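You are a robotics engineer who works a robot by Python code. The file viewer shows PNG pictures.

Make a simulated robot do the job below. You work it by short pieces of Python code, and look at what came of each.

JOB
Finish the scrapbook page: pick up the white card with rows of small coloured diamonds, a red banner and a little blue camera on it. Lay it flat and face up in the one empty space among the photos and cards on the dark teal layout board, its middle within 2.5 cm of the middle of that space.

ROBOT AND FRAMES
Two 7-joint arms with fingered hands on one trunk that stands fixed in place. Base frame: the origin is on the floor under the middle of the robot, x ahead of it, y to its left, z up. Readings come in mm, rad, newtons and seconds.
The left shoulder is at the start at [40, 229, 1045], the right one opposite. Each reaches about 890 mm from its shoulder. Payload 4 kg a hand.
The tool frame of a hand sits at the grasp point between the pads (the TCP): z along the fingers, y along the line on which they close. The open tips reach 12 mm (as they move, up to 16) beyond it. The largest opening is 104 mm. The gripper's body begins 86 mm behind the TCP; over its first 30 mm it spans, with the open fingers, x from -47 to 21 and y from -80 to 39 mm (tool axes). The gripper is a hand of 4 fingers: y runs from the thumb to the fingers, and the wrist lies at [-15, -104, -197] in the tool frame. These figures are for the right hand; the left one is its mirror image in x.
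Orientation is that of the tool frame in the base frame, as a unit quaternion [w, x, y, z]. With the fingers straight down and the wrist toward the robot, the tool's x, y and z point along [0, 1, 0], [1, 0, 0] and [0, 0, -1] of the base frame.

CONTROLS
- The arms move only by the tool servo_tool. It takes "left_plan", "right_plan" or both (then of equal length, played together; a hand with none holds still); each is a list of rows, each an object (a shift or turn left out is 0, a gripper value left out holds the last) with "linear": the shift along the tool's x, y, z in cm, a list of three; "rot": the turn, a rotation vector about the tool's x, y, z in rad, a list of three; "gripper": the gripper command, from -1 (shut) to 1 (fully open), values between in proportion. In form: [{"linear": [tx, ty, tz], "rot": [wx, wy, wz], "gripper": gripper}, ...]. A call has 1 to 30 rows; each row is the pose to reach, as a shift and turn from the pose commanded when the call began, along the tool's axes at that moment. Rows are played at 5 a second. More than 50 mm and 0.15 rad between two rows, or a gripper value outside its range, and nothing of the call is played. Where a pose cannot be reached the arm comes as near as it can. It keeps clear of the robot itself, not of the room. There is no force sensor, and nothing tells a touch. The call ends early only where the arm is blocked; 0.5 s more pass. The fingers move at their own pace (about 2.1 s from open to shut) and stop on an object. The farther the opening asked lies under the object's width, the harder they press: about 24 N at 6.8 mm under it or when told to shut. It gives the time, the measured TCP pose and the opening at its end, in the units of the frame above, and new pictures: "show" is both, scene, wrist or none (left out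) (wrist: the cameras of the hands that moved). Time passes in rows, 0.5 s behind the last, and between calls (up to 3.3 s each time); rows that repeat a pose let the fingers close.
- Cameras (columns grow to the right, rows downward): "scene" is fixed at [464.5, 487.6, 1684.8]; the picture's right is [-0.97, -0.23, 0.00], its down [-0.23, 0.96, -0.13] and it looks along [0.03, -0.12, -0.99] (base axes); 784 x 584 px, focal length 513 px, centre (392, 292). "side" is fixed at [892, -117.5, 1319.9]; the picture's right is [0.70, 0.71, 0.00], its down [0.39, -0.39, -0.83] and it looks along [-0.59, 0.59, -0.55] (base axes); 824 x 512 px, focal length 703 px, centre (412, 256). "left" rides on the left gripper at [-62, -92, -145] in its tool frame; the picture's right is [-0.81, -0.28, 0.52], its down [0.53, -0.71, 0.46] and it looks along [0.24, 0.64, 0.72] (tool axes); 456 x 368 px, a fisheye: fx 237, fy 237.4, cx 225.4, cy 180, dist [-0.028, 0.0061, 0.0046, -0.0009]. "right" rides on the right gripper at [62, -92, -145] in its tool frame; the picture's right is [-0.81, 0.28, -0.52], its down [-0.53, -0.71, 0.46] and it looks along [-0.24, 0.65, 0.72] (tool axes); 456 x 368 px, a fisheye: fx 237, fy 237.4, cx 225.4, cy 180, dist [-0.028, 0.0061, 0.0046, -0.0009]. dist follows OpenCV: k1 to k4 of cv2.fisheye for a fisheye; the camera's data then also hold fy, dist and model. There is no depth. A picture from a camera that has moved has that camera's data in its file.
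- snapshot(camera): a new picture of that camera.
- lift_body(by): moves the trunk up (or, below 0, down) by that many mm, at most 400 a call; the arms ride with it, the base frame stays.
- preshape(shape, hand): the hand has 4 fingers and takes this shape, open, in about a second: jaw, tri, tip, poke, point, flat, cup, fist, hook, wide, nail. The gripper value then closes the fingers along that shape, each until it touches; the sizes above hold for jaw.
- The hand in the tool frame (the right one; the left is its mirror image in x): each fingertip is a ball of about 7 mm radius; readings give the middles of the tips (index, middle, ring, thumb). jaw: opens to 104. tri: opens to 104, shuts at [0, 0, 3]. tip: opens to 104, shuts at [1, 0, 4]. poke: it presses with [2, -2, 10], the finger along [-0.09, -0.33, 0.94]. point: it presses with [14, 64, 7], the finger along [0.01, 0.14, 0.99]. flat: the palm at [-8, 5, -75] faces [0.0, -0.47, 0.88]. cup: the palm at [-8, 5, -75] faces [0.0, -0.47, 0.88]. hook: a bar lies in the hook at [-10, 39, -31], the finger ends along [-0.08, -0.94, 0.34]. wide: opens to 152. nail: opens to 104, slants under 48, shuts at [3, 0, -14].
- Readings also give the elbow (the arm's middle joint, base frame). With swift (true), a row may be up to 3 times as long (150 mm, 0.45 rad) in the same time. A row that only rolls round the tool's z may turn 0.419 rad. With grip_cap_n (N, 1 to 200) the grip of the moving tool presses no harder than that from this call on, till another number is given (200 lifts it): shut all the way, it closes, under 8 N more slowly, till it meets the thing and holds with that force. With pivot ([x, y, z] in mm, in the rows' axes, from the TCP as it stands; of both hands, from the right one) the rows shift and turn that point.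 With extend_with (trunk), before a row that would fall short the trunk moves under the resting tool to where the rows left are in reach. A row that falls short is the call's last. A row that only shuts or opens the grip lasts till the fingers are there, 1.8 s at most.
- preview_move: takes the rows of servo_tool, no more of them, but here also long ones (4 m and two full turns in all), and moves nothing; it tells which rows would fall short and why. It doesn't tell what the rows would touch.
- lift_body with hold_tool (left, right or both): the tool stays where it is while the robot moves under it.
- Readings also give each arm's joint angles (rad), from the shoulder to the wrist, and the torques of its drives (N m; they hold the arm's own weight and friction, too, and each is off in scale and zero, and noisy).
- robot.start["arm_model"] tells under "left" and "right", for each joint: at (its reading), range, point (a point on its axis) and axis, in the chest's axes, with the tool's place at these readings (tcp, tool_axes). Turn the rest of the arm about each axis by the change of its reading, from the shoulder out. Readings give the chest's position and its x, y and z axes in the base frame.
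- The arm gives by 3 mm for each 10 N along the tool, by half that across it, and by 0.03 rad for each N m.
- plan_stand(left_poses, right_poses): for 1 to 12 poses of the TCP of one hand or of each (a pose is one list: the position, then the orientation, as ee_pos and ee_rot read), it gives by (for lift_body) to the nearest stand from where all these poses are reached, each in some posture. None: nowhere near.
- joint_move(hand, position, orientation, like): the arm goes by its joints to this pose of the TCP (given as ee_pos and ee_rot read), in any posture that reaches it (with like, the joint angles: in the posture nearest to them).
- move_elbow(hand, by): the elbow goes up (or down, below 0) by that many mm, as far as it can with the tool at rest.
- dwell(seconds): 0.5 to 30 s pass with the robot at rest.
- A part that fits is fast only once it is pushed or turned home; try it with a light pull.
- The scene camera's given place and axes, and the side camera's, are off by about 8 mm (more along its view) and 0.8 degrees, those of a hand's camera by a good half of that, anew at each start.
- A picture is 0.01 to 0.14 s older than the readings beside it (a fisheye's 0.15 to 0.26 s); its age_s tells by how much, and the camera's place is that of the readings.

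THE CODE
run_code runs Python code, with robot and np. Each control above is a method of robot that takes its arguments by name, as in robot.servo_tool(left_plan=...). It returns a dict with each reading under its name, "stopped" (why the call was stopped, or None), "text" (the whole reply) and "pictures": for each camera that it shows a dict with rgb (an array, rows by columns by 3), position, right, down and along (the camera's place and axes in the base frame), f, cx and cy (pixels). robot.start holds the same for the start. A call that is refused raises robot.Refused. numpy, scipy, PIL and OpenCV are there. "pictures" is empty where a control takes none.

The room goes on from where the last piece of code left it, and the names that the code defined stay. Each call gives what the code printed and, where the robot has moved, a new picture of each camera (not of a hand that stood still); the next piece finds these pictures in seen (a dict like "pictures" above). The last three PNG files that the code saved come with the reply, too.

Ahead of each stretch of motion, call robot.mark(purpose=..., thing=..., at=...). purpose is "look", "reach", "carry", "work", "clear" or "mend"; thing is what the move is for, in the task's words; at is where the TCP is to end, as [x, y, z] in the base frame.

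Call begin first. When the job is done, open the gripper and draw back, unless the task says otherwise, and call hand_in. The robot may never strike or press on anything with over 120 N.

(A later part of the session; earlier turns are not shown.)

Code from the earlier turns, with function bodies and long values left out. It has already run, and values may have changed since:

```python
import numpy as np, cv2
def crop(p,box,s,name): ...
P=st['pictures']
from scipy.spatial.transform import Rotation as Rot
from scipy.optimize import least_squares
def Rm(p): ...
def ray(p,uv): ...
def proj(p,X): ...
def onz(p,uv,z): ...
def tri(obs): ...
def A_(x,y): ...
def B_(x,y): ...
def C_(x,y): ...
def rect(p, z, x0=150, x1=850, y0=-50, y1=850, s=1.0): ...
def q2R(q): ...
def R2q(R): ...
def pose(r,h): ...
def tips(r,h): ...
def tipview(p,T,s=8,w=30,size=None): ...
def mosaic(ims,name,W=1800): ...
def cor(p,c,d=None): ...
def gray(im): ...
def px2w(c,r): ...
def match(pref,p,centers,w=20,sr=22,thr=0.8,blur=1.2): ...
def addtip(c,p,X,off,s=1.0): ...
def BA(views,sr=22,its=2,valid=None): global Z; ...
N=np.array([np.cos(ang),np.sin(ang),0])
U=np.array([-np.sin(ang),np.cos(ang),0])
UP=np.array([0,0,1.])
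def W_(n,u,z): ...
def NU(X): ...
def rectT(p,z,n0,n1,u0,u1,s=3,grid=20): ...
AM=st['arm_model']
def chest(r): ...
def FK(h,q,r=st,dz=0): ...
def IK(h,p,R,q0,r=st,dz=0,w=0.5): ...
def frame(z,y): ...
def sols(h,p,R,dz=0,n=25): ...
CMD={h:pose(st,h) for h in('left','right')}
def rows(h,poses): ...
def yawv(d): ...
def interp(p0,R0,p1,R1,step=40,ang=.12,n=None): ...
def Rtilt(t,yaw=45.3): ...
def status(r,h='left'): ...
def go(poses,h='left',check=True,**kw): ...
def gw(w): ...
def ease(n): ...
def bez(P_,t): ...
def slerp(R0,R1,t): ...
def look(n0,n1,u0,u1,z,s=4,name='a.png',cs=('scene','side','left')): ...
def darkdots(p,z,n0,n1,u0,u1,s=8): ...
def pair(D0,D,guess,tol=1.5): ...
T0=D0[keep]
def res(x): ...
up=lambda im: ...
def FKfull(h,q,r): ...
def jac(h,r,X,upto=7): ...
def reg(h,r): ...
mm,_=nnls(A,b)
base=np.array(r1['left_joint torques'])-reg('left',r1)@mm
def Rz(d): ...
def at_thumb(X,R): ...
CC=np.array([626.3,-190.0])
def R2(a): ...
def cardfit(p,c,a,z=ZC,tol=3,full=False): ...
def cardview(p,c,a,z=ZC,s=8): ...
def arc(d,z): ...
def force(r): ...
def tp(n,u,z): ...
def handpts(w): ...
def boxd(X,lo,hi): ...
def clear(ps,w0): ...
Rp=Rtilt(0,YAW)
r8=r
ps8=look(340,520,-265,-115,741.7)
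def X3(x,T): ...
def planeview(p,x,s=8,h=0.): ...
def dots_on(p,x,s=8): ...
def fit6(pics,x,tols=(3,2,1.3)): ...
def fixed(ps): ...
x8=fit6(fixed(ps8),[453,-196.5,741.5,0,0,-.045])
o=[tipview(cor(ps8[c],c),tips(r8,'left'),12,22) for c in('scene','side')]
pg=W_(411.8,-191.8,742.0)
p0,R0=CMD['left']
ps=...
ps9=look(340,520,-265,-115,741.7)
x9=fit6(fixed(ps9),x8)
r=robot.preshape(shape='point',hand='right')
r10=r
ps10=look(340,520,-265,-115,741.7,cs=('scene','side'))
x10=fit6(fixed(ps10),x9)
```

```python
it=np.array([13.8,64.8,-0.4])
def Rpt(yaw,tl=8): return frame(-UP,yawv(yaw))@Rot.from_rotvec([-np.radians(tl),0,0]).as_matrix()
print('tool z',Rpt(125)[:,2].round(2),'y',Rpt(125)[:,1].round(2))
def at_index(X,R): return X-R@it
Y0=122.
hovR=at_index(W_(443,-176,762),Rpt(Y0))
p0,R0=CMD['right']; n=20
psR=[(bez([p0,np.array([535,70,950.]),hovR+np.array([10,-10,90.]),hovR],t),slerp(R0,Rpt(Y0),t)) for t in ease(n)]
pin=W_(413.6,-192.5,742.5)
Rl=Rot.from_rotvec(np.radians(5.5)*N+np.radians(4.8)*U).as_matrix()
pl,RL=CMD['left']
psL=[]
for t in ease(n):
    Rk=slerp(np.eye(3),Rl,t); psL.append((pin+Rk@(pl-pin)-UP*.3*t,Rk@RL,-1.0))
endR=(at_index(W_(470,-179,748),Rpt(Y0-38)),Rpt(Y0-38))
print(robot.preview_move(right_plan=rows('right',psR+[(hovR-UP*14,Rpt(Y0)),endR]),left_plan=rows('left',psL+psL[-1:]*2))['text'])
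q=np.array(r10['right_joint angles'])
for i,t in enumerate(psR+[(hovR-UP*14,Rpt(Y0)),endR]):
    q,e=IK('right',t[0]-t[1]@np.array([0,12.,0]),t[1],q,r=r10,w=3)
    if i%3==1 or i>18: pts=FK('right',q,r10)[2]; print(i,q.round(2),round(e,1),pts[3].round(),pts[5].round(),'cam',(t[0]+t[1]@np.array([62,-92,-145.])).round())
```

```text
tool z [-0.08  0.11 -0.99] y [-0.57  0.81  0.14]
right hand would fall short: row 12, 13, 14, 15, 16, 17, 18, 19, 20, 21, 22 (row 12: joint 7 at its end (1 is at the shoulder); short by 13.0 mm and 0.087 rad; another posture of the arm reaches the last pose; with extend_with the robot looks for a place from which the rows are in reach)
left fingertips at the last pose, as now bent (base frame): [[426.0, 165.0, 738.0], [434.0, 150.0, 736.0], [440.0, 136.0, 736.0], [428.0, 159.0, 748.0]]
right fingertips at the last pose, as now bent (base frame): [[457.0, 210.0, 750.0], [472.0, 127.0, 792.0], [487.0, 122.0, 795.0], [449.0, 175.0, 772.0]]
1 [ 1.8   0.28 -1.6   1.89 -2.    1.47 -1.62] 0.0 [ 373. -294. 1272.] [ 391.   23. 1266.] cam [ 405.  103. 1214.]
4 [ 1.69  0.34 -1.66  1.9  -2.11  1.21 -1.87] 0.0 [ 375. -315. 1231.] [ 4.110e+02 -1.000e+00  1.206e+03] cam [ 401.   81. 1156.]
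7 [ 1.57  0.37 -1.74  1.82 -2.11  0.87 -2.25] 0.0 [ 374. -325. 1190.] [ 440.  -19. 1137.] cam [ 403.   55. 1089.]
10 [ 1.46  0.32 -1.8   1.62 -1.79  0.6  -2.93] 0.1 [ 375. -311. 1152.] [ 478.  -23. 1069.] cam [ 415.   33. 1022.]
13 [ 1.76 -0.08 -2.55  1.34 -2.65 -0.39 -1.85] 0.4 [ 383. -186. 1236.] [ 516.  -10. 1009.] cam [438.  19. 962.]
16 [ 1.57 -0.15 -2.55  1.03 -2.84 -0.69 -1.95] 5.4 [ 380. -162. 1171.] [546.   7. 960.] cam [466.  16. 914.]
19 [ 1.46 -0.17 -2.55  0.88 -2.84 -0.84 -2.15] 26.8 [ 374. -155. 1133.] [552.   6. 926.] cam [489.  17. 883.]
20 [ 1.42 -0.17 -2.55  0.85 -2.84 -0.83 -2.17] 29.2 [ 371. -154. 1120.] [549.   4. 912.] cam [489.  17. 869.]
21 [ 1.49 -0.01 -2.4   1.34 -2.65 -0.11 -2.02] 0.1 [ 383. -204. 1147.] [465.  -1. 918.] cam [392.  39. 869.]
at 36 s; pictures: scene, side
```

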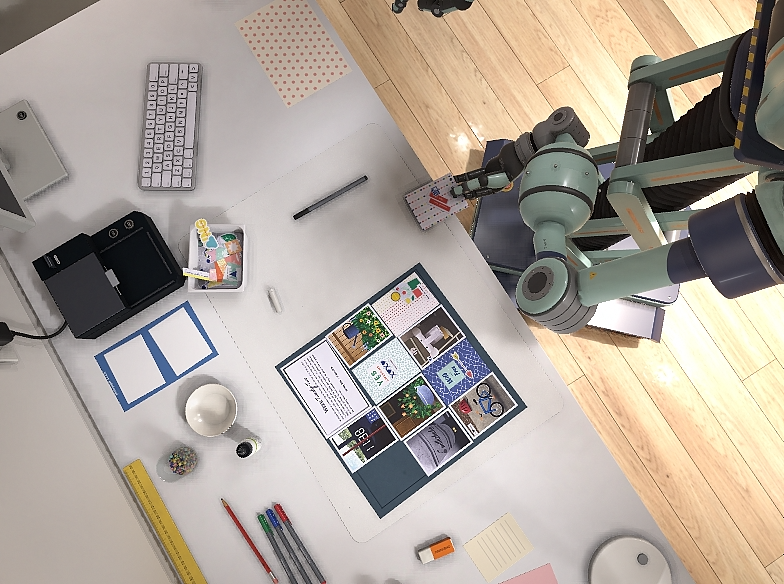

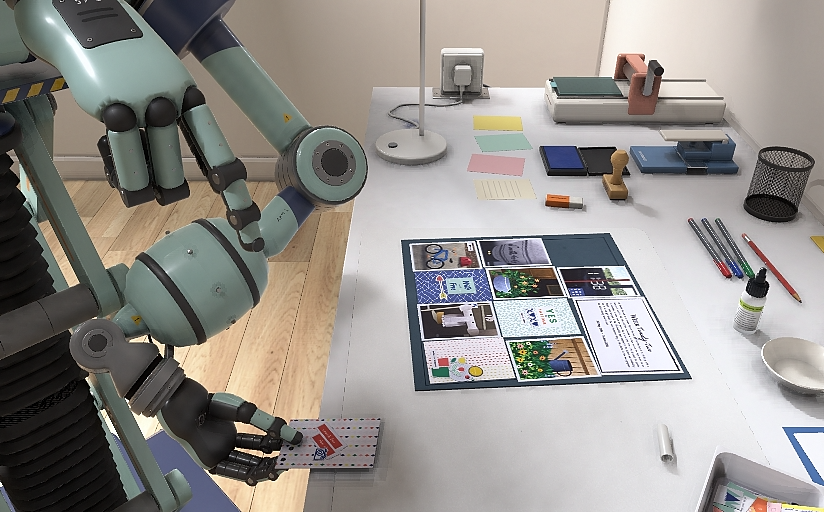

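```python
def Rpt2(yaw,tl=8,side=0): return frame(-UP,yawv(yaw))@Rot.from_rotvec([-np.radians(tl),0,0]).as_matrix()@Rot.from_rotvec([0,np.radians(side),0]).as_matrix()
for yaw in(120,100,85,65):
    print('yaw',yaw); R=Rpt2(yaw); p=at_index(W_(443,-176,749),R)-R@np.array([0,12.,0])
    rng=np.random.default_rng(1); lo,hi=np.array(AM['right']['range']).T; out=[]
    for i in range(30):
        q,e=IK('right',p,R,rng.uniform(lo,hi),r=r10,w=.05)
        if e<1 and q[0]>0 and q[2]<0: out.append(q)
    for q in sorted(out,key=lambda q:q[0]): pts=FK('right',q,r10)[2]; print('  ',q.round(2),'elbow',pts[3].round(),'wrist',pts[5].round())
```

```text
yaw 120
   [ 0.76 -0.32 -0.34  0.65 -2.34  1.54  1.45] elbow [ 286. -111.  982.] wrist [565.  26. 919.]
   [ 0.8  -0.24 -0.6   0.65  1.06 -1.47 -1.63] elbow [ 297. -130.  985.] wrist [565.  26. 919.]
   [ 0.86 -0.18 -0.83  0.65  1.3  -1.39 -1.6 ] elbow [ 308. -144.  992.] wrist [565.  26. 919.]
   [ 0.95 -0.12 -1.15  0.65  1.63 -1.27 -1.59] elbow [ 324. -159. 1008.] wrist [565.  26. 919.]
   [ 0.98 -0.11 -1.24  0.65 -1.42  1.24  1.55] elbow [ 328. -161. 1014.] wrist [565.  26. 919.]
   [ 1.08 -0.1  -1.55  0.65 -1.09  1.13  1.51] elbow [ 342. -166. 1035.] wrist [565.  26. 919.]
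   [ 1.13 -0.1  -1.72  0.65 -0.9   1.08  1.48] elbow [ 348. -165. 1047.] wrist [565.  26. 919.]
   [ 1.21 -0.12 -1.96  0.65 -0.62  1.02  1.4 ] elbow [ 355. -160. 1066.] wrist [565.  26. 919.]
   [ 1.22 -0.13 -1.99  0.65 -0.57  1.01  1.39] elbow [ 355. -159. 1068.] wrist [565.  26. 919.]
   [ 1.23 -0.13 -2.03  0.65 -0.53  1.01  1.38] elbow [ 356. -157. 1071.] wrist [565.  26. 919.]
   [ 1.27 -0.15 -2.17  0.65 -0.35  0.99  1.32] elbow [ 359. -151. 1081.] wrist [565.  26. 919.]
   [ 1.29 -0.16 -2.22  0.65 -0.3   0.98  1.3 ] elbow [ 359. -149. 1084.] wrist [565.  26. 919.]
yaw 100
   [ 0.58 -0.03 -0.73  1.19 -2.09  1.28  2.  ] elbow [ 249. -199.  920.] wrist [501.  -8. 919.]
   [ 0.6  -0.   -0.78  1.19  1.1  -1.25 -1.12] elbow [ 254. -206.  924.] wrist [501.  -8. 919.]
   [ 0.69  0.07 -0.96  1.19  1.25 -1.14 -1.07] elbow [ 274. -228.  940.] wrist [501.  -8. 919.]
   [ 0.83  0.14 -1.23  1.19 -1.66  0.97  2.12] elbow [ 304. -250.  971.] wrist [501.  -8. 919.]
   [ 0.89  0.16 -1.34  1.19  1.57 -0.9  -1.02] elbow [ 315. -255.  985.] wrist [501.  -8. 919.]
   [ 1.13  0.17 -1.74  1.19 -1.18  0.65  2.05] elbow [ 351. -258. 1043.] wrist [501.  -8. 919.]
   [ 1.18  0.16 -1.84  1.19 -1.05  0.6   2.  ] elbow [ 358. -254. 1057.] wrist [501.  -8. 919.]
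   [ 1.33  0.1  -2.1   1.19 -0.63  0.47  1.78] elbow [ 373. -236. 1097.] wrist [501.  -8. 919.]
   [ 1.33  0.1  -2.1   1.19 -0.62  0.47  1.78] elbow [ 373. -236. 1097.] wrist [501.  -8. 919.]
   [ 1.34  0.09 -2.12  1.19 -0.58  0.46  1.76] elbow [ 374. -234. 1100.] wrist [501.  -8. 919.]
   [ 1.41  0.04 -2.27  1.19 -0.25  0.42  1.54] elbow [ 380. -218. 1122.] wrist [501.  -8. 919.]
   [ 1.51 -0.07 -2.49  1.19 -2.84 -0.43 -1.97] elbow [ 382. -188. 1151.] wrist [501.  -8. 919.]
   [ 1.53 -0.09 -2.54  1.19  0.42  0.44  1.09] elbow [ 382. -180. 1156.] wrist [501.  -8. 919.]
   [ 1.53 -0.1  -2.55  1.19 -2.7  -0.44 -2.06] elbow [ 382. -179. 1157.] wrist [501.  -8. 919.]
yaw 85
   [ 0.46  0.07 -0.78  1.45 -2.24  1.14  2.36] elbow [ 214. -231.  896.] wrist [447. -17. 919.]
   [ 0.47  0.08 -0.8   1.45 -2.23  1.13  2.37] elbow [ 217. -234.  898.] wrist [447. -17. 919.]
   [ 0.49  0.1  -0.85  1.45  0.94 -1.1  -0.75] elbow [ 223. -241.  901.] wrist [447. -17. 919.]
   [ 0.52  0.12 -0.9   1.45 -2.17  1.07  2.42] elbow [ 231. -249.  907.] wrist [447. -17. 919.]
   [ 0.7   0.23 -1.18  1.45 -2.01  0.87  2.55] elbow [ 271. -280.  942.] wrist [447. -17. 919.]
   [ 0.71  0.23 -1.19  1.45  1.13 -0.86 -0.58] elbow [ 273. -281.  944.] wrist [447. -17. 919.]
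   [ 0.76  0.25 -1.26  1.45 -1.97  0.81  2.59] elbow [ 284. -286.  955.] wrist [447. -17. 919.]
   [ 1.07  0.27 -1.72  1.45  1.4  -0.5  -0.4 ] elbow [ 338. -294. 1029.] wrist [447. -17. 919.]
   [ 1.08  0.27 -1.72  1.45  1.4  -0.49 -0.4 ] elbow [ 339. -293. 1030.] wrist [447. -17. 919.]
   [ 1.13  0.26 -1.81  1.45 -1.69  0.43  2.76] elbow [ 347. -290. 1045.] wrist [447. -17. 919.]
   [ 1.21  0.24 -1.92  1.45 -1.62  0.35  2.78] elbow [ 358. -284. 1066.] wrist [447. -17. 919.]
   [ 1.47  0.08 -2.33  1.45 -0.28  0.05  1.79] elbow [ 383. -235. 1140.] wrist [447. -17. 919.]
   [ 1.48  0.07 -2.35  1.45  0.02  0.05  1.49] elbow [ 384. -233. 1142.] wrist [447. -17. 919.]
   [ 1.49  0.06 -2.36  1.45 -2.84 -0.05 -1.91] elbow [ 384. -230. 1145.] wrist [447. -17. 919.]
   [ 1.54  0.01 -2.45  1.45 -1.97 -0.11 -2.7 ] elbow [ 385. -213. 1160.] wrist [447. -17. 919.]
yaw 65
   [ 0.2  -0.02 -0.67  1.68  0.45 -1.13 -0.48] elbow [ 132. -204.  863.] wrist [375.  -9. 919.]
   [ 0.29  0.08 -0.8   1.68 -2.63  1.06  2.81] elbow [ 160. -236.  871.] wrist [375.  -8. 919.]
   [ 0.34  0.13 -0.87  1.68 -2.61  1.03  2.88] elbow [ 174. -250.  877.] wrist [375.  -8. 919.]
   [ 0.35  0.14 -0.89  1.68  0.54 -1.02 -0.24] elbow [ 177. -252.  878.] wrist [375.  -9. 919.]
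   [ 0.35  0.14 -0.89  1.68  0.54 -1.02 -0.24] elbow [ 178. -253.  879.] wrist [375.  -9. 919.]
   [ 0.39  0.17 -0.94  1.68 -2.59  0.99  2.95] elbow [ 189. -262.  884.] wrist [375.  -8. 919.]
   [ 0.39  0.17 -0.95  1.68  0.55 -0.99 -0.18] elbow [ 189. -263.  885.] wrist [375.  -9. 919.]
   [ 0.41  0.18 -0.97  1.68 -2.58  0.98  2.98] elbow [ 194. -267.  887.] wrist [375.  -8. 919.]
   [ 0.91  0.32 -1.61  1.68  0.58 -0.67  0.47] elbow [ 306. -310.  988.] wrist [375.  -8. 919.]
   [ 0.92  0.32 -1.62  1.68 -2.56  0.67 -2.66] elbow [ 308. -310.  990.] wrist [375.  -8. 919.]
   [ 1.27  0.22 -2.07  1.68  0.35 -0.48  1.13] elbow [ 364. -280. 1082.] wrist [375.  -8. 919.]
   [ 1.35  0.18 -2.17  1.68  0.26 -0.46  1.31] elbow [ 373. -267. 1102.] wrist [375.  -8. 919.]
   [ 1.44  0.11 -2.29  1.68  0.11 -0.43  1.59] elbow [ 381. -245. 1129.] wrist [375.  -8. 919.]
   [ 1.46  0.09 -2.33  1.68  0.05 -0.43  1.69] elbow [ 383. -237. 1138.] wrist [375.  -8. 919.]
   [ 1.53  0.02 -2.42  1.68 -0.08 -0.43  1.92] elbow [ 385. -217. 1157.] wrist [375.  -8. 919.]
at 36 s; pictures: none, as the robot has not moved
```

```python
Y0=116.
Ra=Rpt(Y0); pa=at_index(W_(452,-205,815),Ra)
qa,e=IK('right',pa-Ra@np.array([0,12.,0]),Ra,np.array([1.1,0.1,-1.5,1.0,-1.3,1.0,1.75]),r=r10,w=3); print(qa.round(2),e,pa.round())
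ptsL=FK('left',r10['left_joint angles'],r10)[2]; pL,RL_=pose(r10,'left')
Lp,Lr=handpts(0); Lp=pL+Lp@RL_.T
fa=np.array([ptsL[3]+(ptsL[5]-ptsL[3])*k for k in(0,.3,.6,1)]); Lp=np.vstack([Lp,fa]); Lr=np.r_[Lr,[60,45,85,55]]
RP=np.array([(14,65,0),(14,58,-25),(14,45,-50),(18,35,-27),(18,10,-35),(15,-15,-58),(-10,25,-25),(-27,22,-28),(-10,0,-25),(-27,0,-30),(-12,10,-80),(-12,-35,-115),(-15,-65,-145),(-15,-104,-197),(62,-92,-145)],float)
RR=np.array([8,9,10,9,10,14,11,11,10,10,35,40,48,55,25.])
def clr(p,R):
    X=p+RP@R.T; d=np.linalg.norm(X[:,None]-Lp[None],axis=2)-RR[:,None]-Lr[None]; i,j=np.unravel_index(d.argmin(),d.shape)
    return round(d.min()),int(i),int(j),round((X[1:,2]-RR[1:]).min()-742)
q0=np.array(r10['right_joint angles'])
for t in np.linspace(0,1,11):
    q=q0+(qa-q0)*t; p,R,pts=FK('right',q,r10); p=p+R@np.array([0,12.,0]); print(round(t,1),p.round(),'index',(p+R@it).round(),clr(p,R),pts[3].round())
q=qa
for d,(n_,u_) in((0,(443,-176)),(19,(457,-175)),(38,(470,-180))):
    R=Rpt(Y0-d); p=at_index(W_(n_,u_,748),R); q,e=IK('right',p-R@np.array([0,12.,0]),R,q,r=r10,w=3); print(q.round(2),round(e,1),clr(p,R),FK('right',q,r10)[2][3].round())
```

```text
[ 1.14  0.03 -1.44  0.88 -1.19  1.16  1.73] 0.03410429187245105 [504. 126. 806.]
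0.0 [ 497.   50. 1105.] index [ 562.   64. 1107.] (270, 8, 21, 378) [ 369. -281. 1296.]
0.1 [ 505.   71. 1080.] index [ 571.   65. 1072.] (252, 8, 21, 345) [ 376. -274. 1273.]
0.2 [ 515.   89. 1056.] index [ 572.   64. 1035.] (232, 9, 21, 308) [ 382. -267. 1249.]
0.3 [ 526.  102. 1030.] index [566.  64. 995.] (213, 9, 21, 267) [ 385. -260. 1224.]
0.4 [ 535.  111. 1002.] index [552.  66. 956.] (195, 7, 21, 226) [ 387. -253. 1199.]
0.5 [543. 116. 971.] index [532.  74. 920.] (178, 7, 21, 190) [ 387. -246. 1175.]
0.6 [545. 117. 937.] index [509.  88. 890.] (156, 0, 14, 160) [ 384. -239. 1150.]
0.7 [542. 118. 902.] index [487. 107. 866.] (120, 0, 14, 137) [ 380. -232. 1125.]
0.8 [533. 119. 868.] index [471. 130. 847.] (91, 0, 13, 119) [ 374. -224. 1101.]
0.9 [519. 121. 835.] index [462. 155. 831.] (72, 0, 13, 104) [ 367. -217. 1078.]
1.0 [504. 126. 806.] index [464. 177. 815.] (61, 0, 12, 78) [ 357. -210. 1055.]
[ 1.03 -0.02 -1.47  0.79 -1.22  1.08  1.64] 0.0 (12, 3, 12, 11) [ 338. -191. 1022.]
[ 1.01  0.16 -1.54  1.18 -1.42  0.74  2.17] 0.1 (12, 3, 12, 11) [ 334. -253. 1012.]
[ 0.87  0.23 -1.43  1.43 -2.04  0.67  2.86] 0.2 (13, 4, 12, 11) [ 306. -280.  979.]
at 36 s; pictures: none, as the robot has not moved
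```

```python
Y0=119.
Ra=Rpt(Y0); pa=at_index(W_(452,-200,810),Ra)
hovR=at_index(W_(443.5,-176,760),Ra)
robot.mark(purpose='mend',thing='red banner on the card',at=hovR.tolist())
r=robot.joint_move(hand='right',position=pa.tolist(),orientation=R2q(Ra),like=[1.14,0.0,-1.44,0.8,-1.19,1.16,1.65]); r11=r
CMD['right']=(pa,Ra); status(r,'right'); status(r,'left')
def go2(psL,psR,**kw):
    r=robot.servo_tool(left_plan=rows('left',psL),right_plan=rows('right',psR),**kw)
    CMD['left']=psL[-1][:2]; CMD['right']=psR[-1][:2]; status(r,'left'); status(r,'right')
    if r['stopped']: print(r['text'])
    return r
if r['stopped'] is None and np.linalg.norm(pose(r,'right')[0]-pa)<4:
    n=6; psR=[(bez([pa,hovR+UP*25,hovR],t),Ra) for t in ease(n)]
    psL=[]
    for t in ease(n):
        Rk=slerp(np.eye(3),Rl,t); psL.append((pin+Rk@(pl-pin)-UP*.3*t,Rk@RL,-1.0))
    r=go2(psL,psR); r12=r
    ps12=look(370,520,-265,-115,742.2,cs=('scene','side','right'))
```

```text
t 41.2 stopped None | tcp nu [ 447.6 -264.5  800.3] meas-cmd [ 0.31  0.94 -0.29] rot [-0.0004  0.0052 -0.0013] w 0.1
 q [1.143, 0.005, -1.45, 0.901, -1.199, 1.162, 1.731] elbow [355.5, -199.1, 1055.6] chest [15.9, -0.2, 1195.9]
 tau [20.02, -2.36, 6.81, 3.89, 0.87, -0.1, 0.29]
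 tips tool [[13.7, 62.9, 0.1], [-9.3, -6.9, -57.8], [-25.0, -9.4, -61.7], [16.8, 30.5, -26.6]]
 tips nu [[452.0, -200.9, 809.2], [452.5, -281.6, 856.5], [466.7, -288.9, 859.9], [439.0, -234.4, 831.0]]
t 41.2 stopped None | tcp nu [ 411.7 -191.6  741.3] meas-cmd [-0.06  0.21 -0.7 ] rot [-0.0076  0.001  -0.0004] w 0.0
 q [0.702, 0.426, -1.742, 1.843, -0.143, -1.874, -1.012] elbow [246.1, 345.5, 942.9] chest [15.9, -0.2, 1195.9]
 tau [11.12, 0.9, 6.47, 3.39, -0.61, -0.56, 0.14]
 tips tool [[-6.0, 3.4, 4.0], [11.1, 4.3, 2.4], [27.1, 2.4, 1.2], [0.0, -6.7, 2.8]]
 tips nu [[417.0, -186.7, 737.8], [411.5, -203.0, 737.1], [406.6, -218.3, 739.1], [414.5, -192.2, 748.0]]
t 42.9 stopped None | tcp nu [ 411.7 -191.2  741.3] meas-cmd [-0.02  0.59 -0.62] rot [-0.0048  0.007   0.0004] w 0.0
 q [0.716, 0.436, -1.689, 1.871, -0.009, -1.876, -1.094] elbow [253.5, 347.3, 947.4] chest [16.0, -0.3, 1195.9]
 tau [11.61, 1.23, 6.43, 3.63, -0.68, -0.59, 0.05]
 tips tool [[-6.5, 4.9, 4.2], [11.1, 4.3, 2.4], [26.5, 2.0, 0.3], [0.0, -6.7, 2.8]]
 tips nu [[416.9, -185.3, 736.5], [411.1, -202.1, 736.0], [405.7, -216.7, 737.3], [415.1, -192.4, 747.6]]
t 42.9 stopped None | tcp nu [ 437.9 -240.9  750.8] meas-cmd [-0.89  0.54  0.21] rot [-0.0004  0.0052 -0.0013] w 0.1
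 q [1.061, -0.024, -1.482, 0.866, -1.225, 1.094, 1.688] elbow [340.9, -192.5, 1029.6] chest [16.0, -0.3, 1195.9]
 tau [18.88, -4.15, 6.59, 3.72, 1.02, 0.13, 0.21]
 tips tool [[13.7, 62.9, 0.1], [-9.3, -6.9, -57.8], [-25.0, -9.4, -61.7], [16.8, 30.5, -26.6]]
 tips nu [[442.3, -177.3, 759.7], [442.8, -258.0, 807.0], [457.0, -265.3, 810.4], [429.3, -210.8, 781.5]]
at 43 s; pictures: scene, right, left, side, a.png
```

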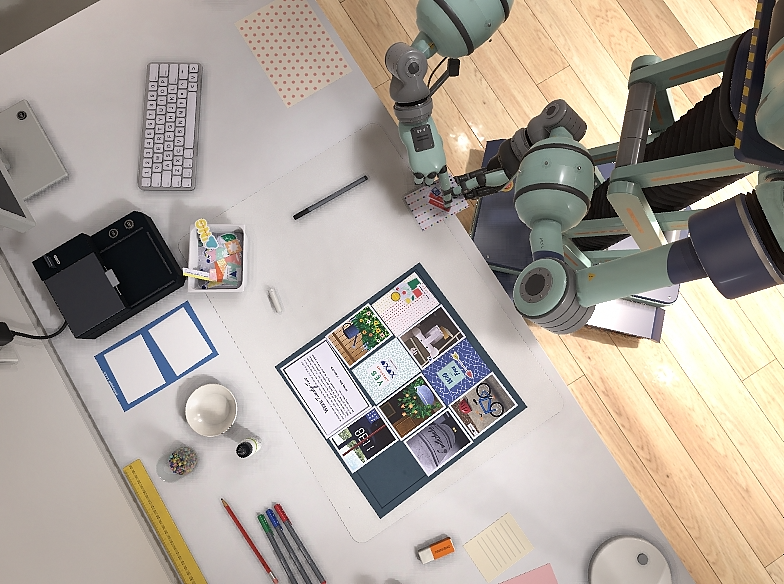

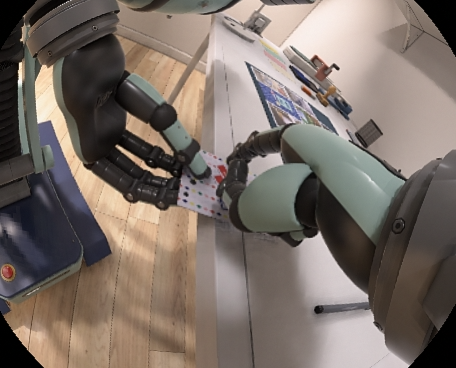

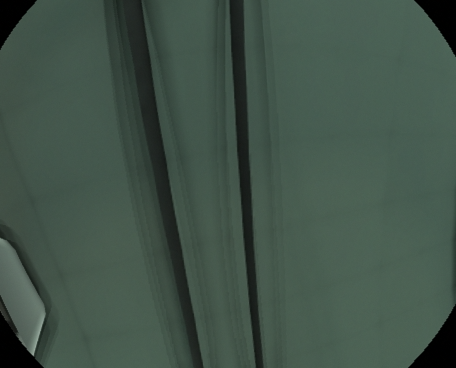

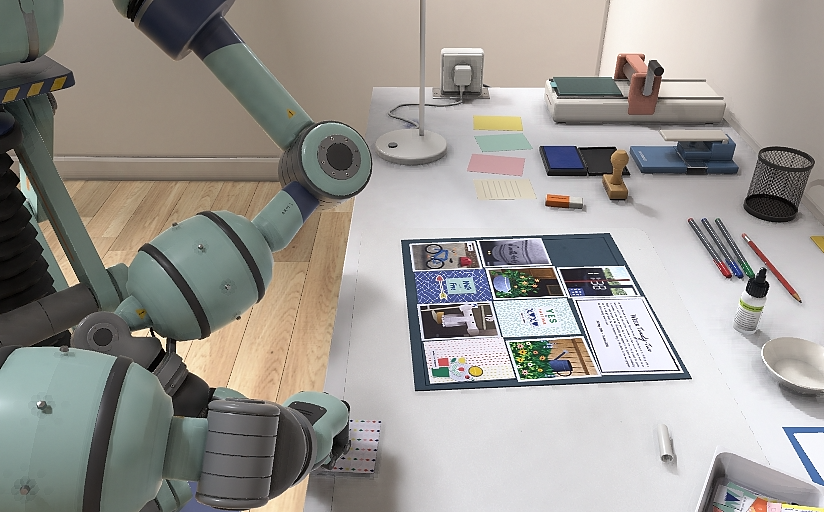

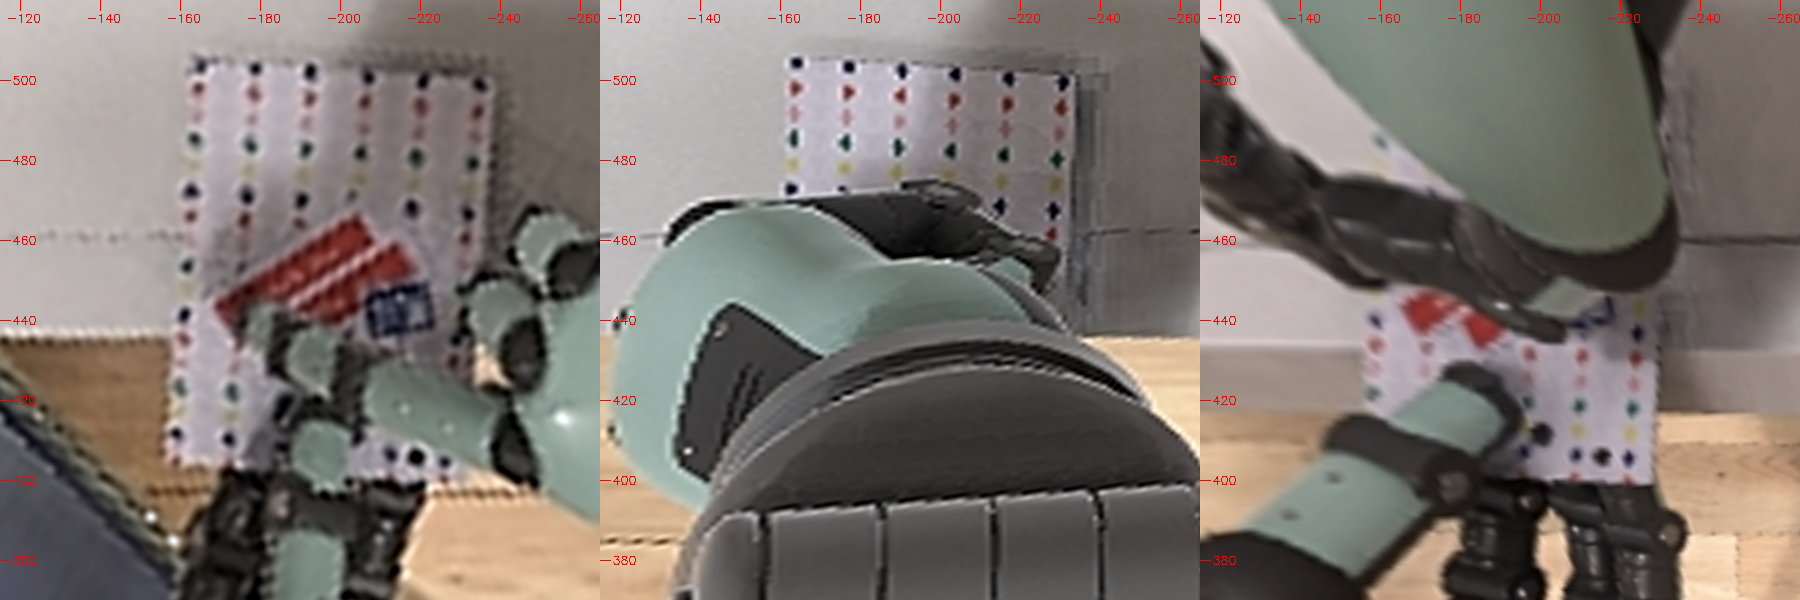

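```python
x12=fit6(fixed(ps12),[452.3,-197,743,0,0,-.047])
_=fit6([cor(ps12[c],c) for c in('scene','side','right')],x12)
def gridv(im,s=8):
    im=im.copy()
    for v in range(-50,51,10):
        y=int((58-v)*s); cv2.line(im,(0,y),(10,y),(255,0,0),1); cv2.putText(im,'%d'%v,(12,y+4),0,.4,(255,0,0),1)
        x=int((45-v)*s); cv2.line(im,(x,0),(x,10),(255,0,0),1); cv2.putText(im,'%d'%v,(x-10,22),0,.4,(255,0,0),1)
    return im
mosaic([gridv(planeview(cor(ps10['side'],'side'),x10,h=.5)),gridv(planeview(cor(ps12['scene'],'scene'),x12,h=.5))],'a.png')
o=[tipview(cor(ps12[c],c),tips(r12,'right')[:1],14,26) for c in('scene','right')]; mosaic([a for a,b in o],'b.png')
```

```text
card [ 452.5 -197.   744.1] rotvec deg (about n,u,z) [-2.8 -0.3 -3.2] [22, 12] 0.12
card [ 452.  -196.   743.5] rotvec deg (about n,u,z) [-2.5 -0.9 -4.4] [17, 12, 7] 0.38
at 43 s; pictures: a.png, b.png
```

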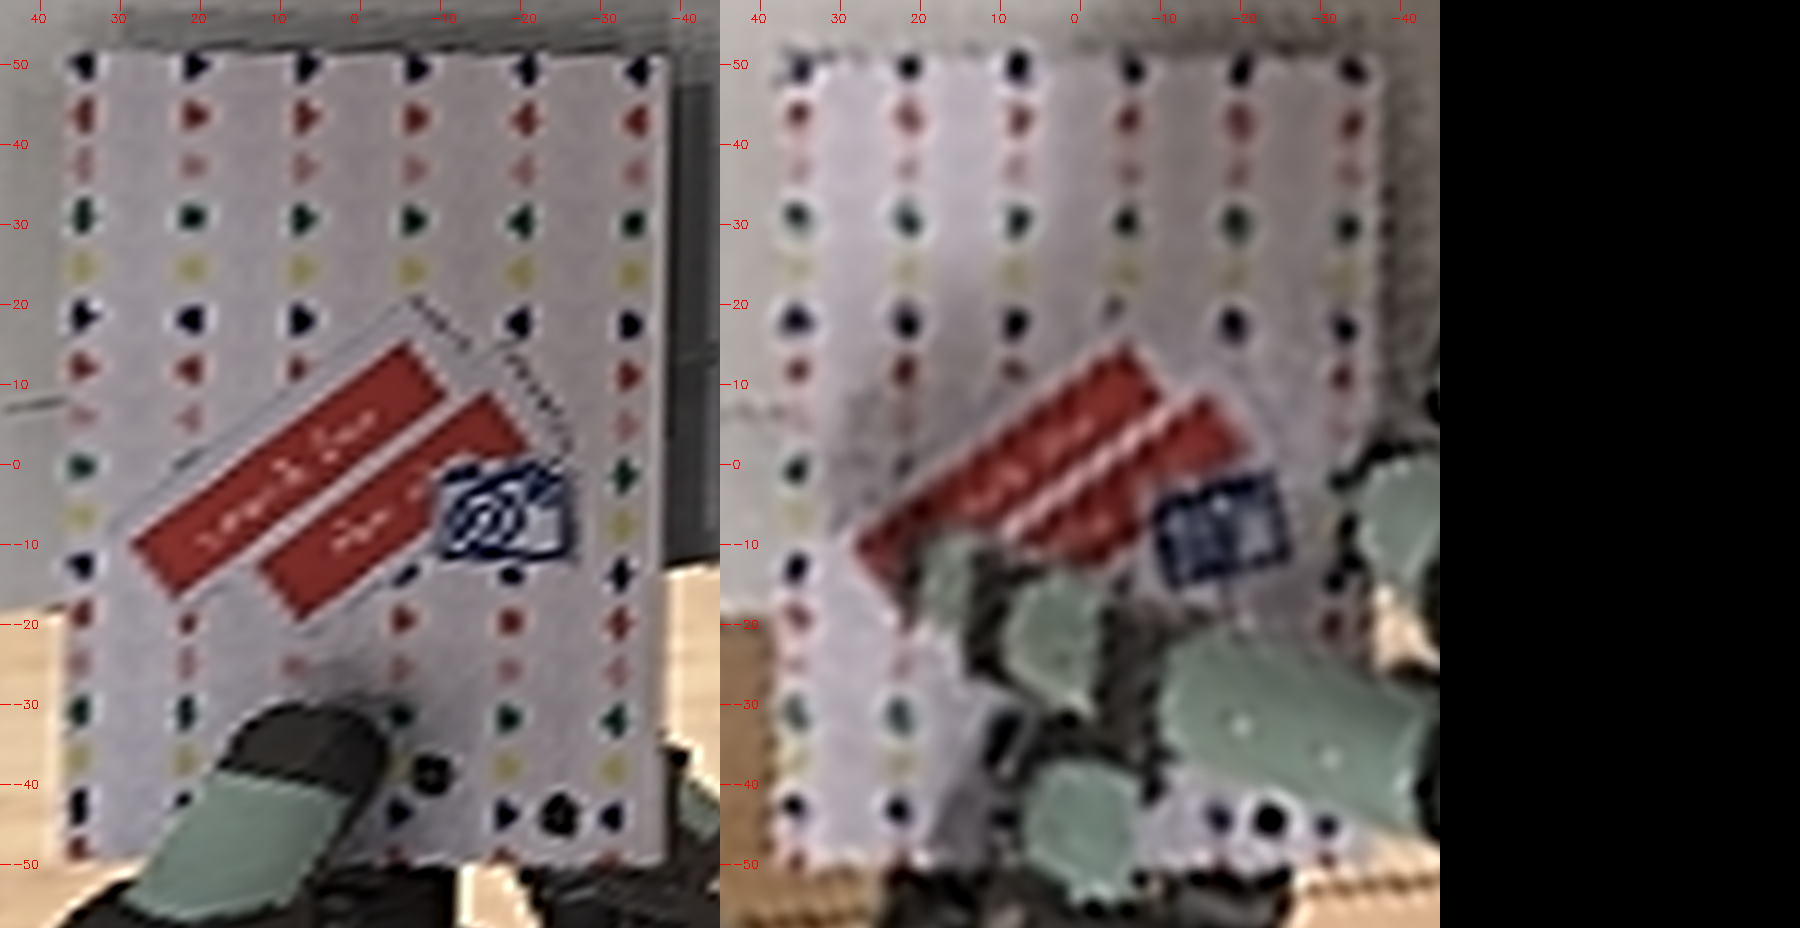

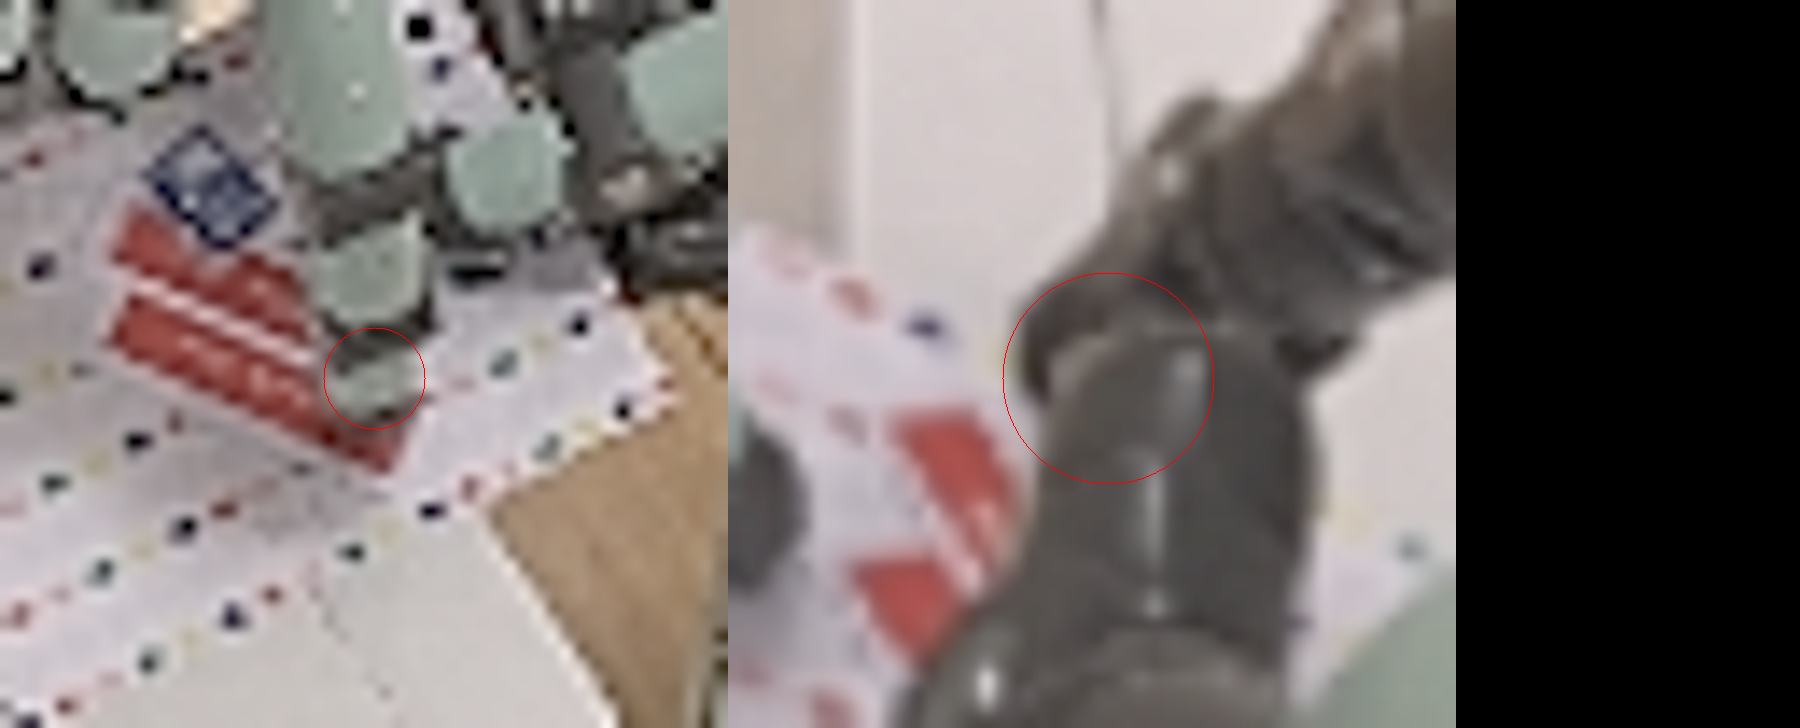

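```python
piv=np.array([453.3,-217.6]); b0=np.array([443.8,-175.9]); bias=np.array([-1.1,-1.2])
def arcR(d,z):
    q=piv+R2(np.radians(-d))@(b0-piv)-bias; R=Rpt(Y0-d*.95)
    return (at_index(W_(q[0],q[1],z),R),R)
zp=747.5
psR=[arcR(0,753),arcR(0,749.5),arcR(0,zp),arcR(0,zp)]+[arcR(37*t,zp) for t in ease(9)]
robot.mark(purpose='mend',thing='red banner on the card',at=psR[-1][0].tolist())
r=go(psR,h='right',check=False); r13=r; status(r,'left')
ps13=look(370,520,-265,-115,742.2,cs=('scene','side','right'))
x13=fit6(fixed(ps13),x12)
mosaic([gridv(planeview(cor(ps13[c],c),x13,h=.5)) for c in('scene','right')],'b.png')
```

```text
t 46.2 stopped None | tcp nu [ 431.6 -226.8  737.9] meas-cmd [ 1.2   1.29 -0.19] rot [ 0.0047 -0.0007 -0.001 ] w 96.0
 q [1.096, 0.183, -1.724, 1.367, -1.752, 0.489, 2.789] elbow [345.0, -260.3, 1032.8] chest [15.6, -0.3, 1195.9]
 tau [17.06, -2.76, 7.91, 2.76, 0.15, -0.47, 0.22]
 tips tool [[13.7, 62.9, 0.1], [-9.3, -6.9, -57.8], [-25.0, -9.4, -61.7], [16.8, 30.5, -26.6]]
 tips nu [[471.8, -177.4, 746.8], [425.5, -243.5, 794.1], [432.9, -257.7, 797.6], [441.7, -197.3, 768.6]]
t 46.2 stopped None | tcp nu [ 412.6 -191.2  740.8] meas-cmd [ 0.82  0.59 -1.12] rot [-0.0044  0.0051 -0.0016] w 0.0
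 q [0.716, 0.436, -1.689, 1.871, -0.009, -1.876, -1.094] elbow [253.5, 347.3, 947.4] chest [15.6, -0.3, 1195.9]
 tau [11.49, 0.57, 6.77, 3.66, -0.56, -0.34, 0.11]
 tips tool [[-6.5, 4.9, 4.2], [11.1, 4.3, 2.4], [28.6, 1.6, 0.9], [0.0, -6.7, 2.8]]
 tips nu [[417.7, -185.4, 736.0], [411.9, -202.1, 735.5], [406.6, -218.9, 737.0], [415.9, -192.5, 747.1]]
card [ 452.7 -197.2  743.2] rotvec deg (about n,u,z) [-1.6  0.  -3.3] [20, 16] 0.13
at 46 s; pictures: scene, right, side, a.png, b.png
```

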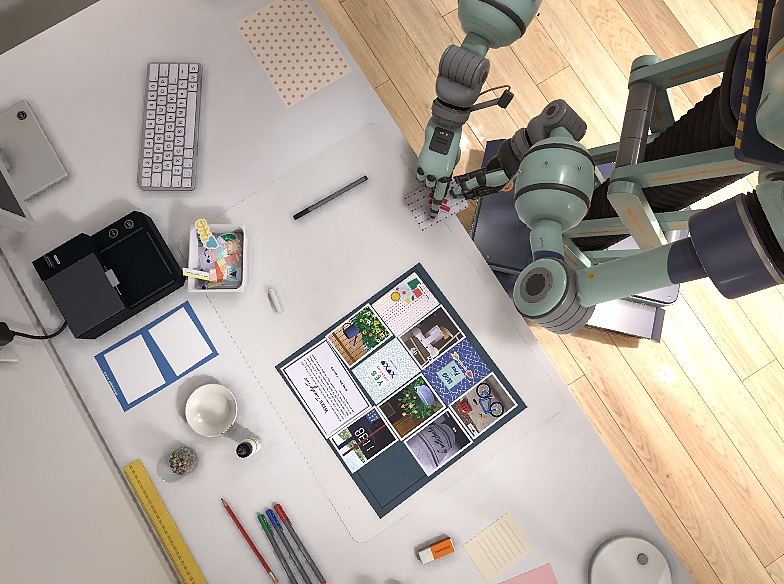

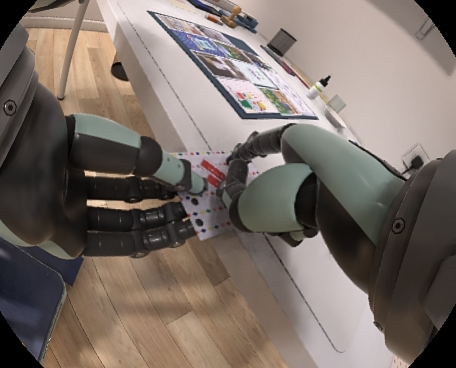

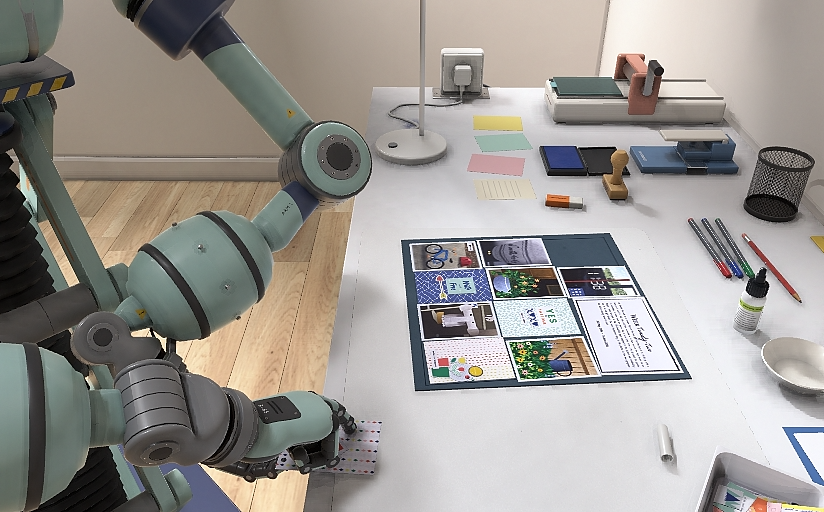

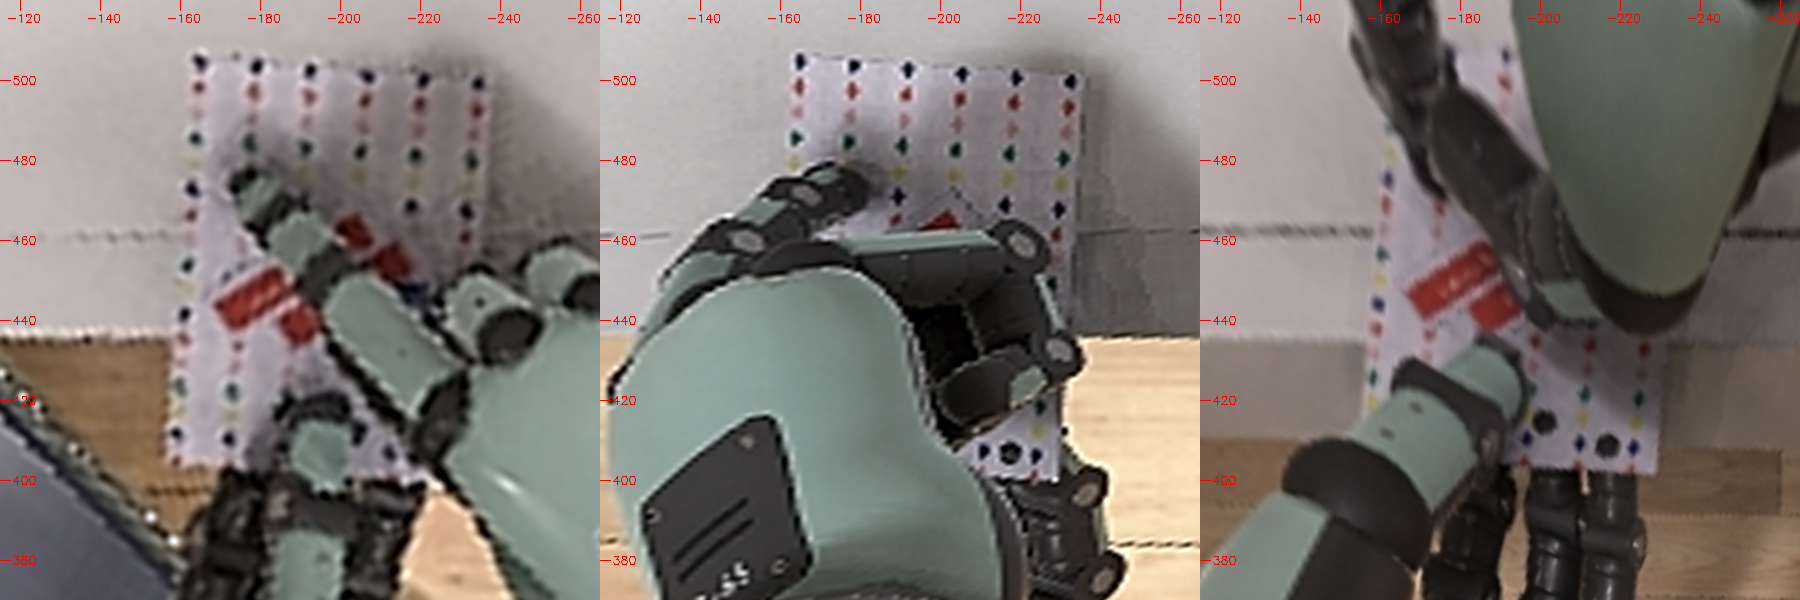

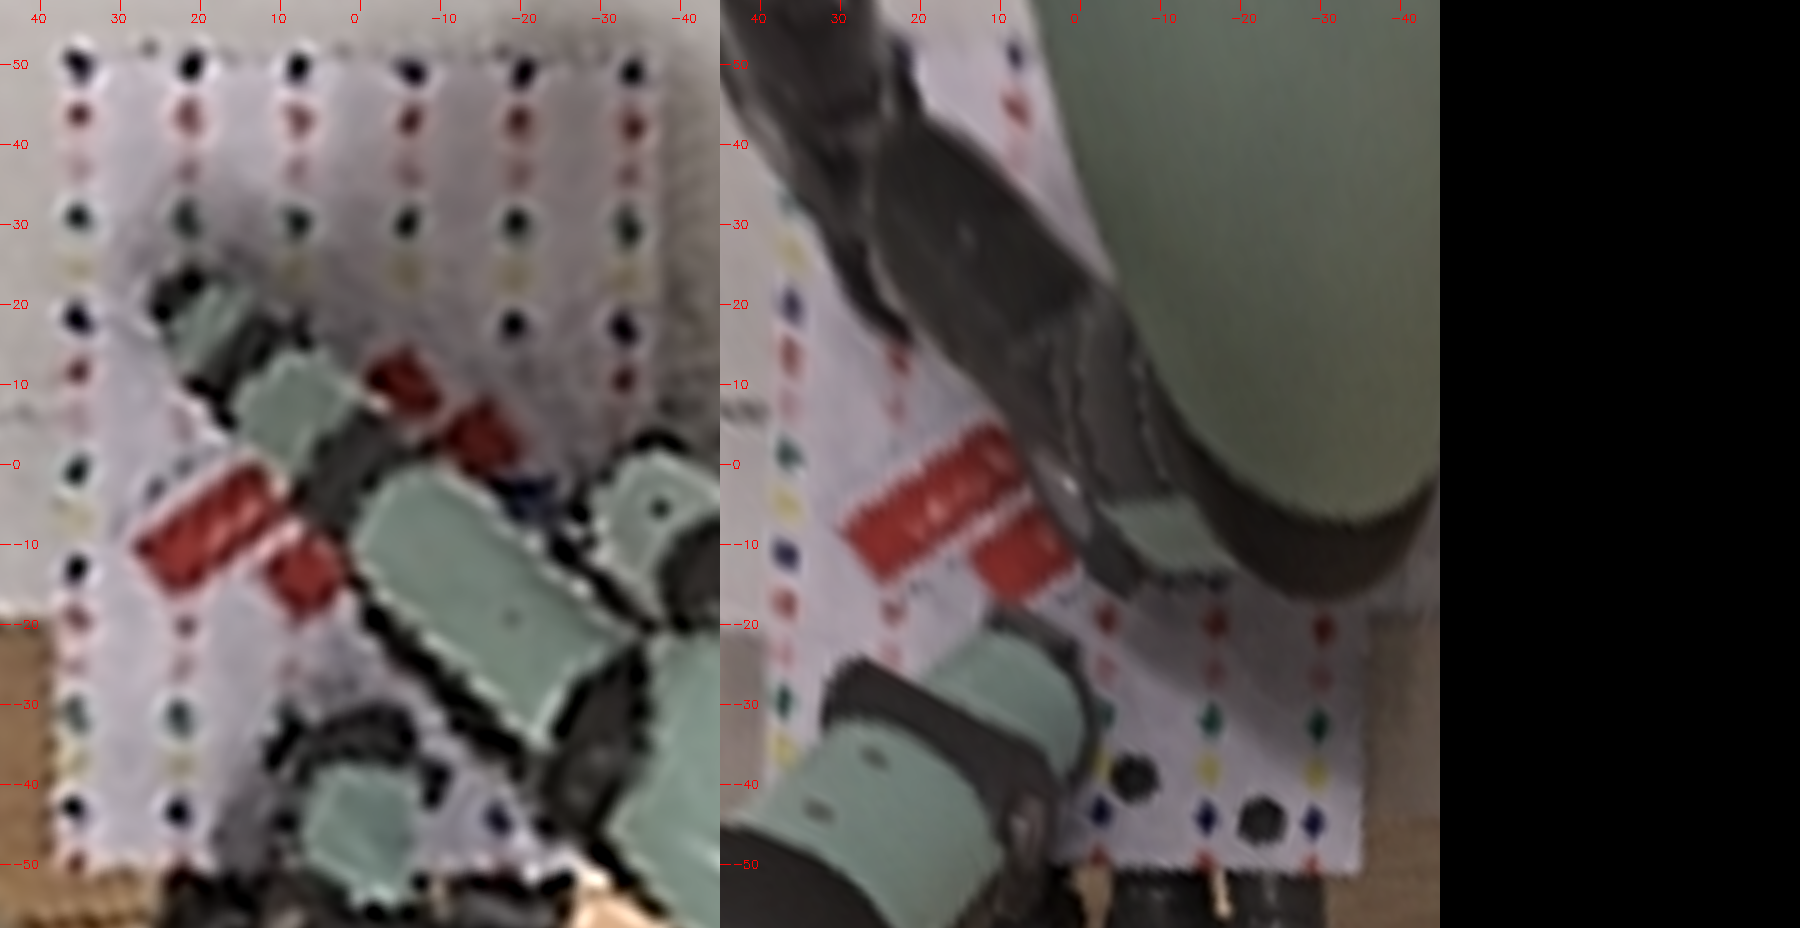

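```python
def forceR(r,rb):
    e=np.array(r['right_joint torques'])-reg('right',r)@mm-(np.array(rb['right_joint torques'])-reg('right',rb)@mm)
    J=jac('right',r,tips(r,'right')[0]); w=np.array([1,1,1,1,3,3,3])
    return NU(-np.linalg.lstsq(J.T*w[:,None],e*w,rcond=None)[0]).round(1)
print('force at end of sweep',forceR(r13,r12))
def c2t(ab,x): return NU(X3(x,np.array([ab])+CC))[0]
def Rpose(ab,z,d,bias):
    q=c2t(ab,x13)[:2]-bias; R=Rpt(Y0-d*.95); return (at_index(W_(q[0],q[1],z),R),R)
p0,R0=CMD['right']
goal=Rpose((-26,20.5),760,0,np.array([-1.1,-1.2]))
psR=[(p0+UP*5,R0),(p0+UP*12,R0)]+[(bez([p0+UP*12,(p0+goal[0])/2+UP*14,goal[0]],t),slerp(R0,goal[1],t)) for t in ease(6)]
print([clr(*t) for t in psR], clr(goal[0]-UP*12.5,goal[1]))
robot.mark(purpose='mend',thing='red banner on the card',at=goal[0].tolist())
r=go(psR,h='right',check=False); r14=r
ps14=look(370,520,-265,-115,742.2,cs=('scene','side','right'))
x14=fit6(fixed(ps14),x13)
mosaic([gridv(planeview(cor(ps14[c],c),x14,h=.5)) for c in('scene','right')],'b.png')
crop(ps14['right'],(150,110,300,250),8,'c.png')
```

```text
force at end of sweep [-3.6 -0.1  3.3]
[(18, 4, 12, 16), (25, 4, 12, 23), (26, 3, 12, 25), (25, 3, 12, 26), (23, 3, 12, 27), (20, 0, 12, 27), (14, 0, 12, 25), (9, 0, 12, 23)] (5, 0, 0, 11)
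t 48.3 stopped None | tcp nu [ 426.4 -239.3  750.2] meas-cmd [ 2.15  0.18 -0.39] rot [0.0037 0.0059 0.005 ] w 0.0
 q [1.063, 0.028, -1.515, 0.963, -1.213, 1.059, 1.719] elbow [340.7, -210.2, 1030.2] chest [16.0, -0.1, 1195.9]
 tau [18.45, -3.68, 7.08, 3.33, 0.82, -0.07, 0.24]
 tips tool [[13.7, 62.9, 0.1], [-9.3, -6.9, -57.8], [-25.0, -9.4, -61.7], [16.8, 30.5, -26.6]]
 tips nu [[430.4, -175.7, 759.3], [431.3, -256.5, 806.4], [445.6, -263.8, 809.8], [417.6, -209.4, 781.0]]
card [ 452.2 -196.7  744.4] rotvec deg (about n,u,z) [-3.7 -1.4 -2.9] [21, 14] 0.12
at 48 s; pictures: scene, right, side, a.png, b.png, c.png
```

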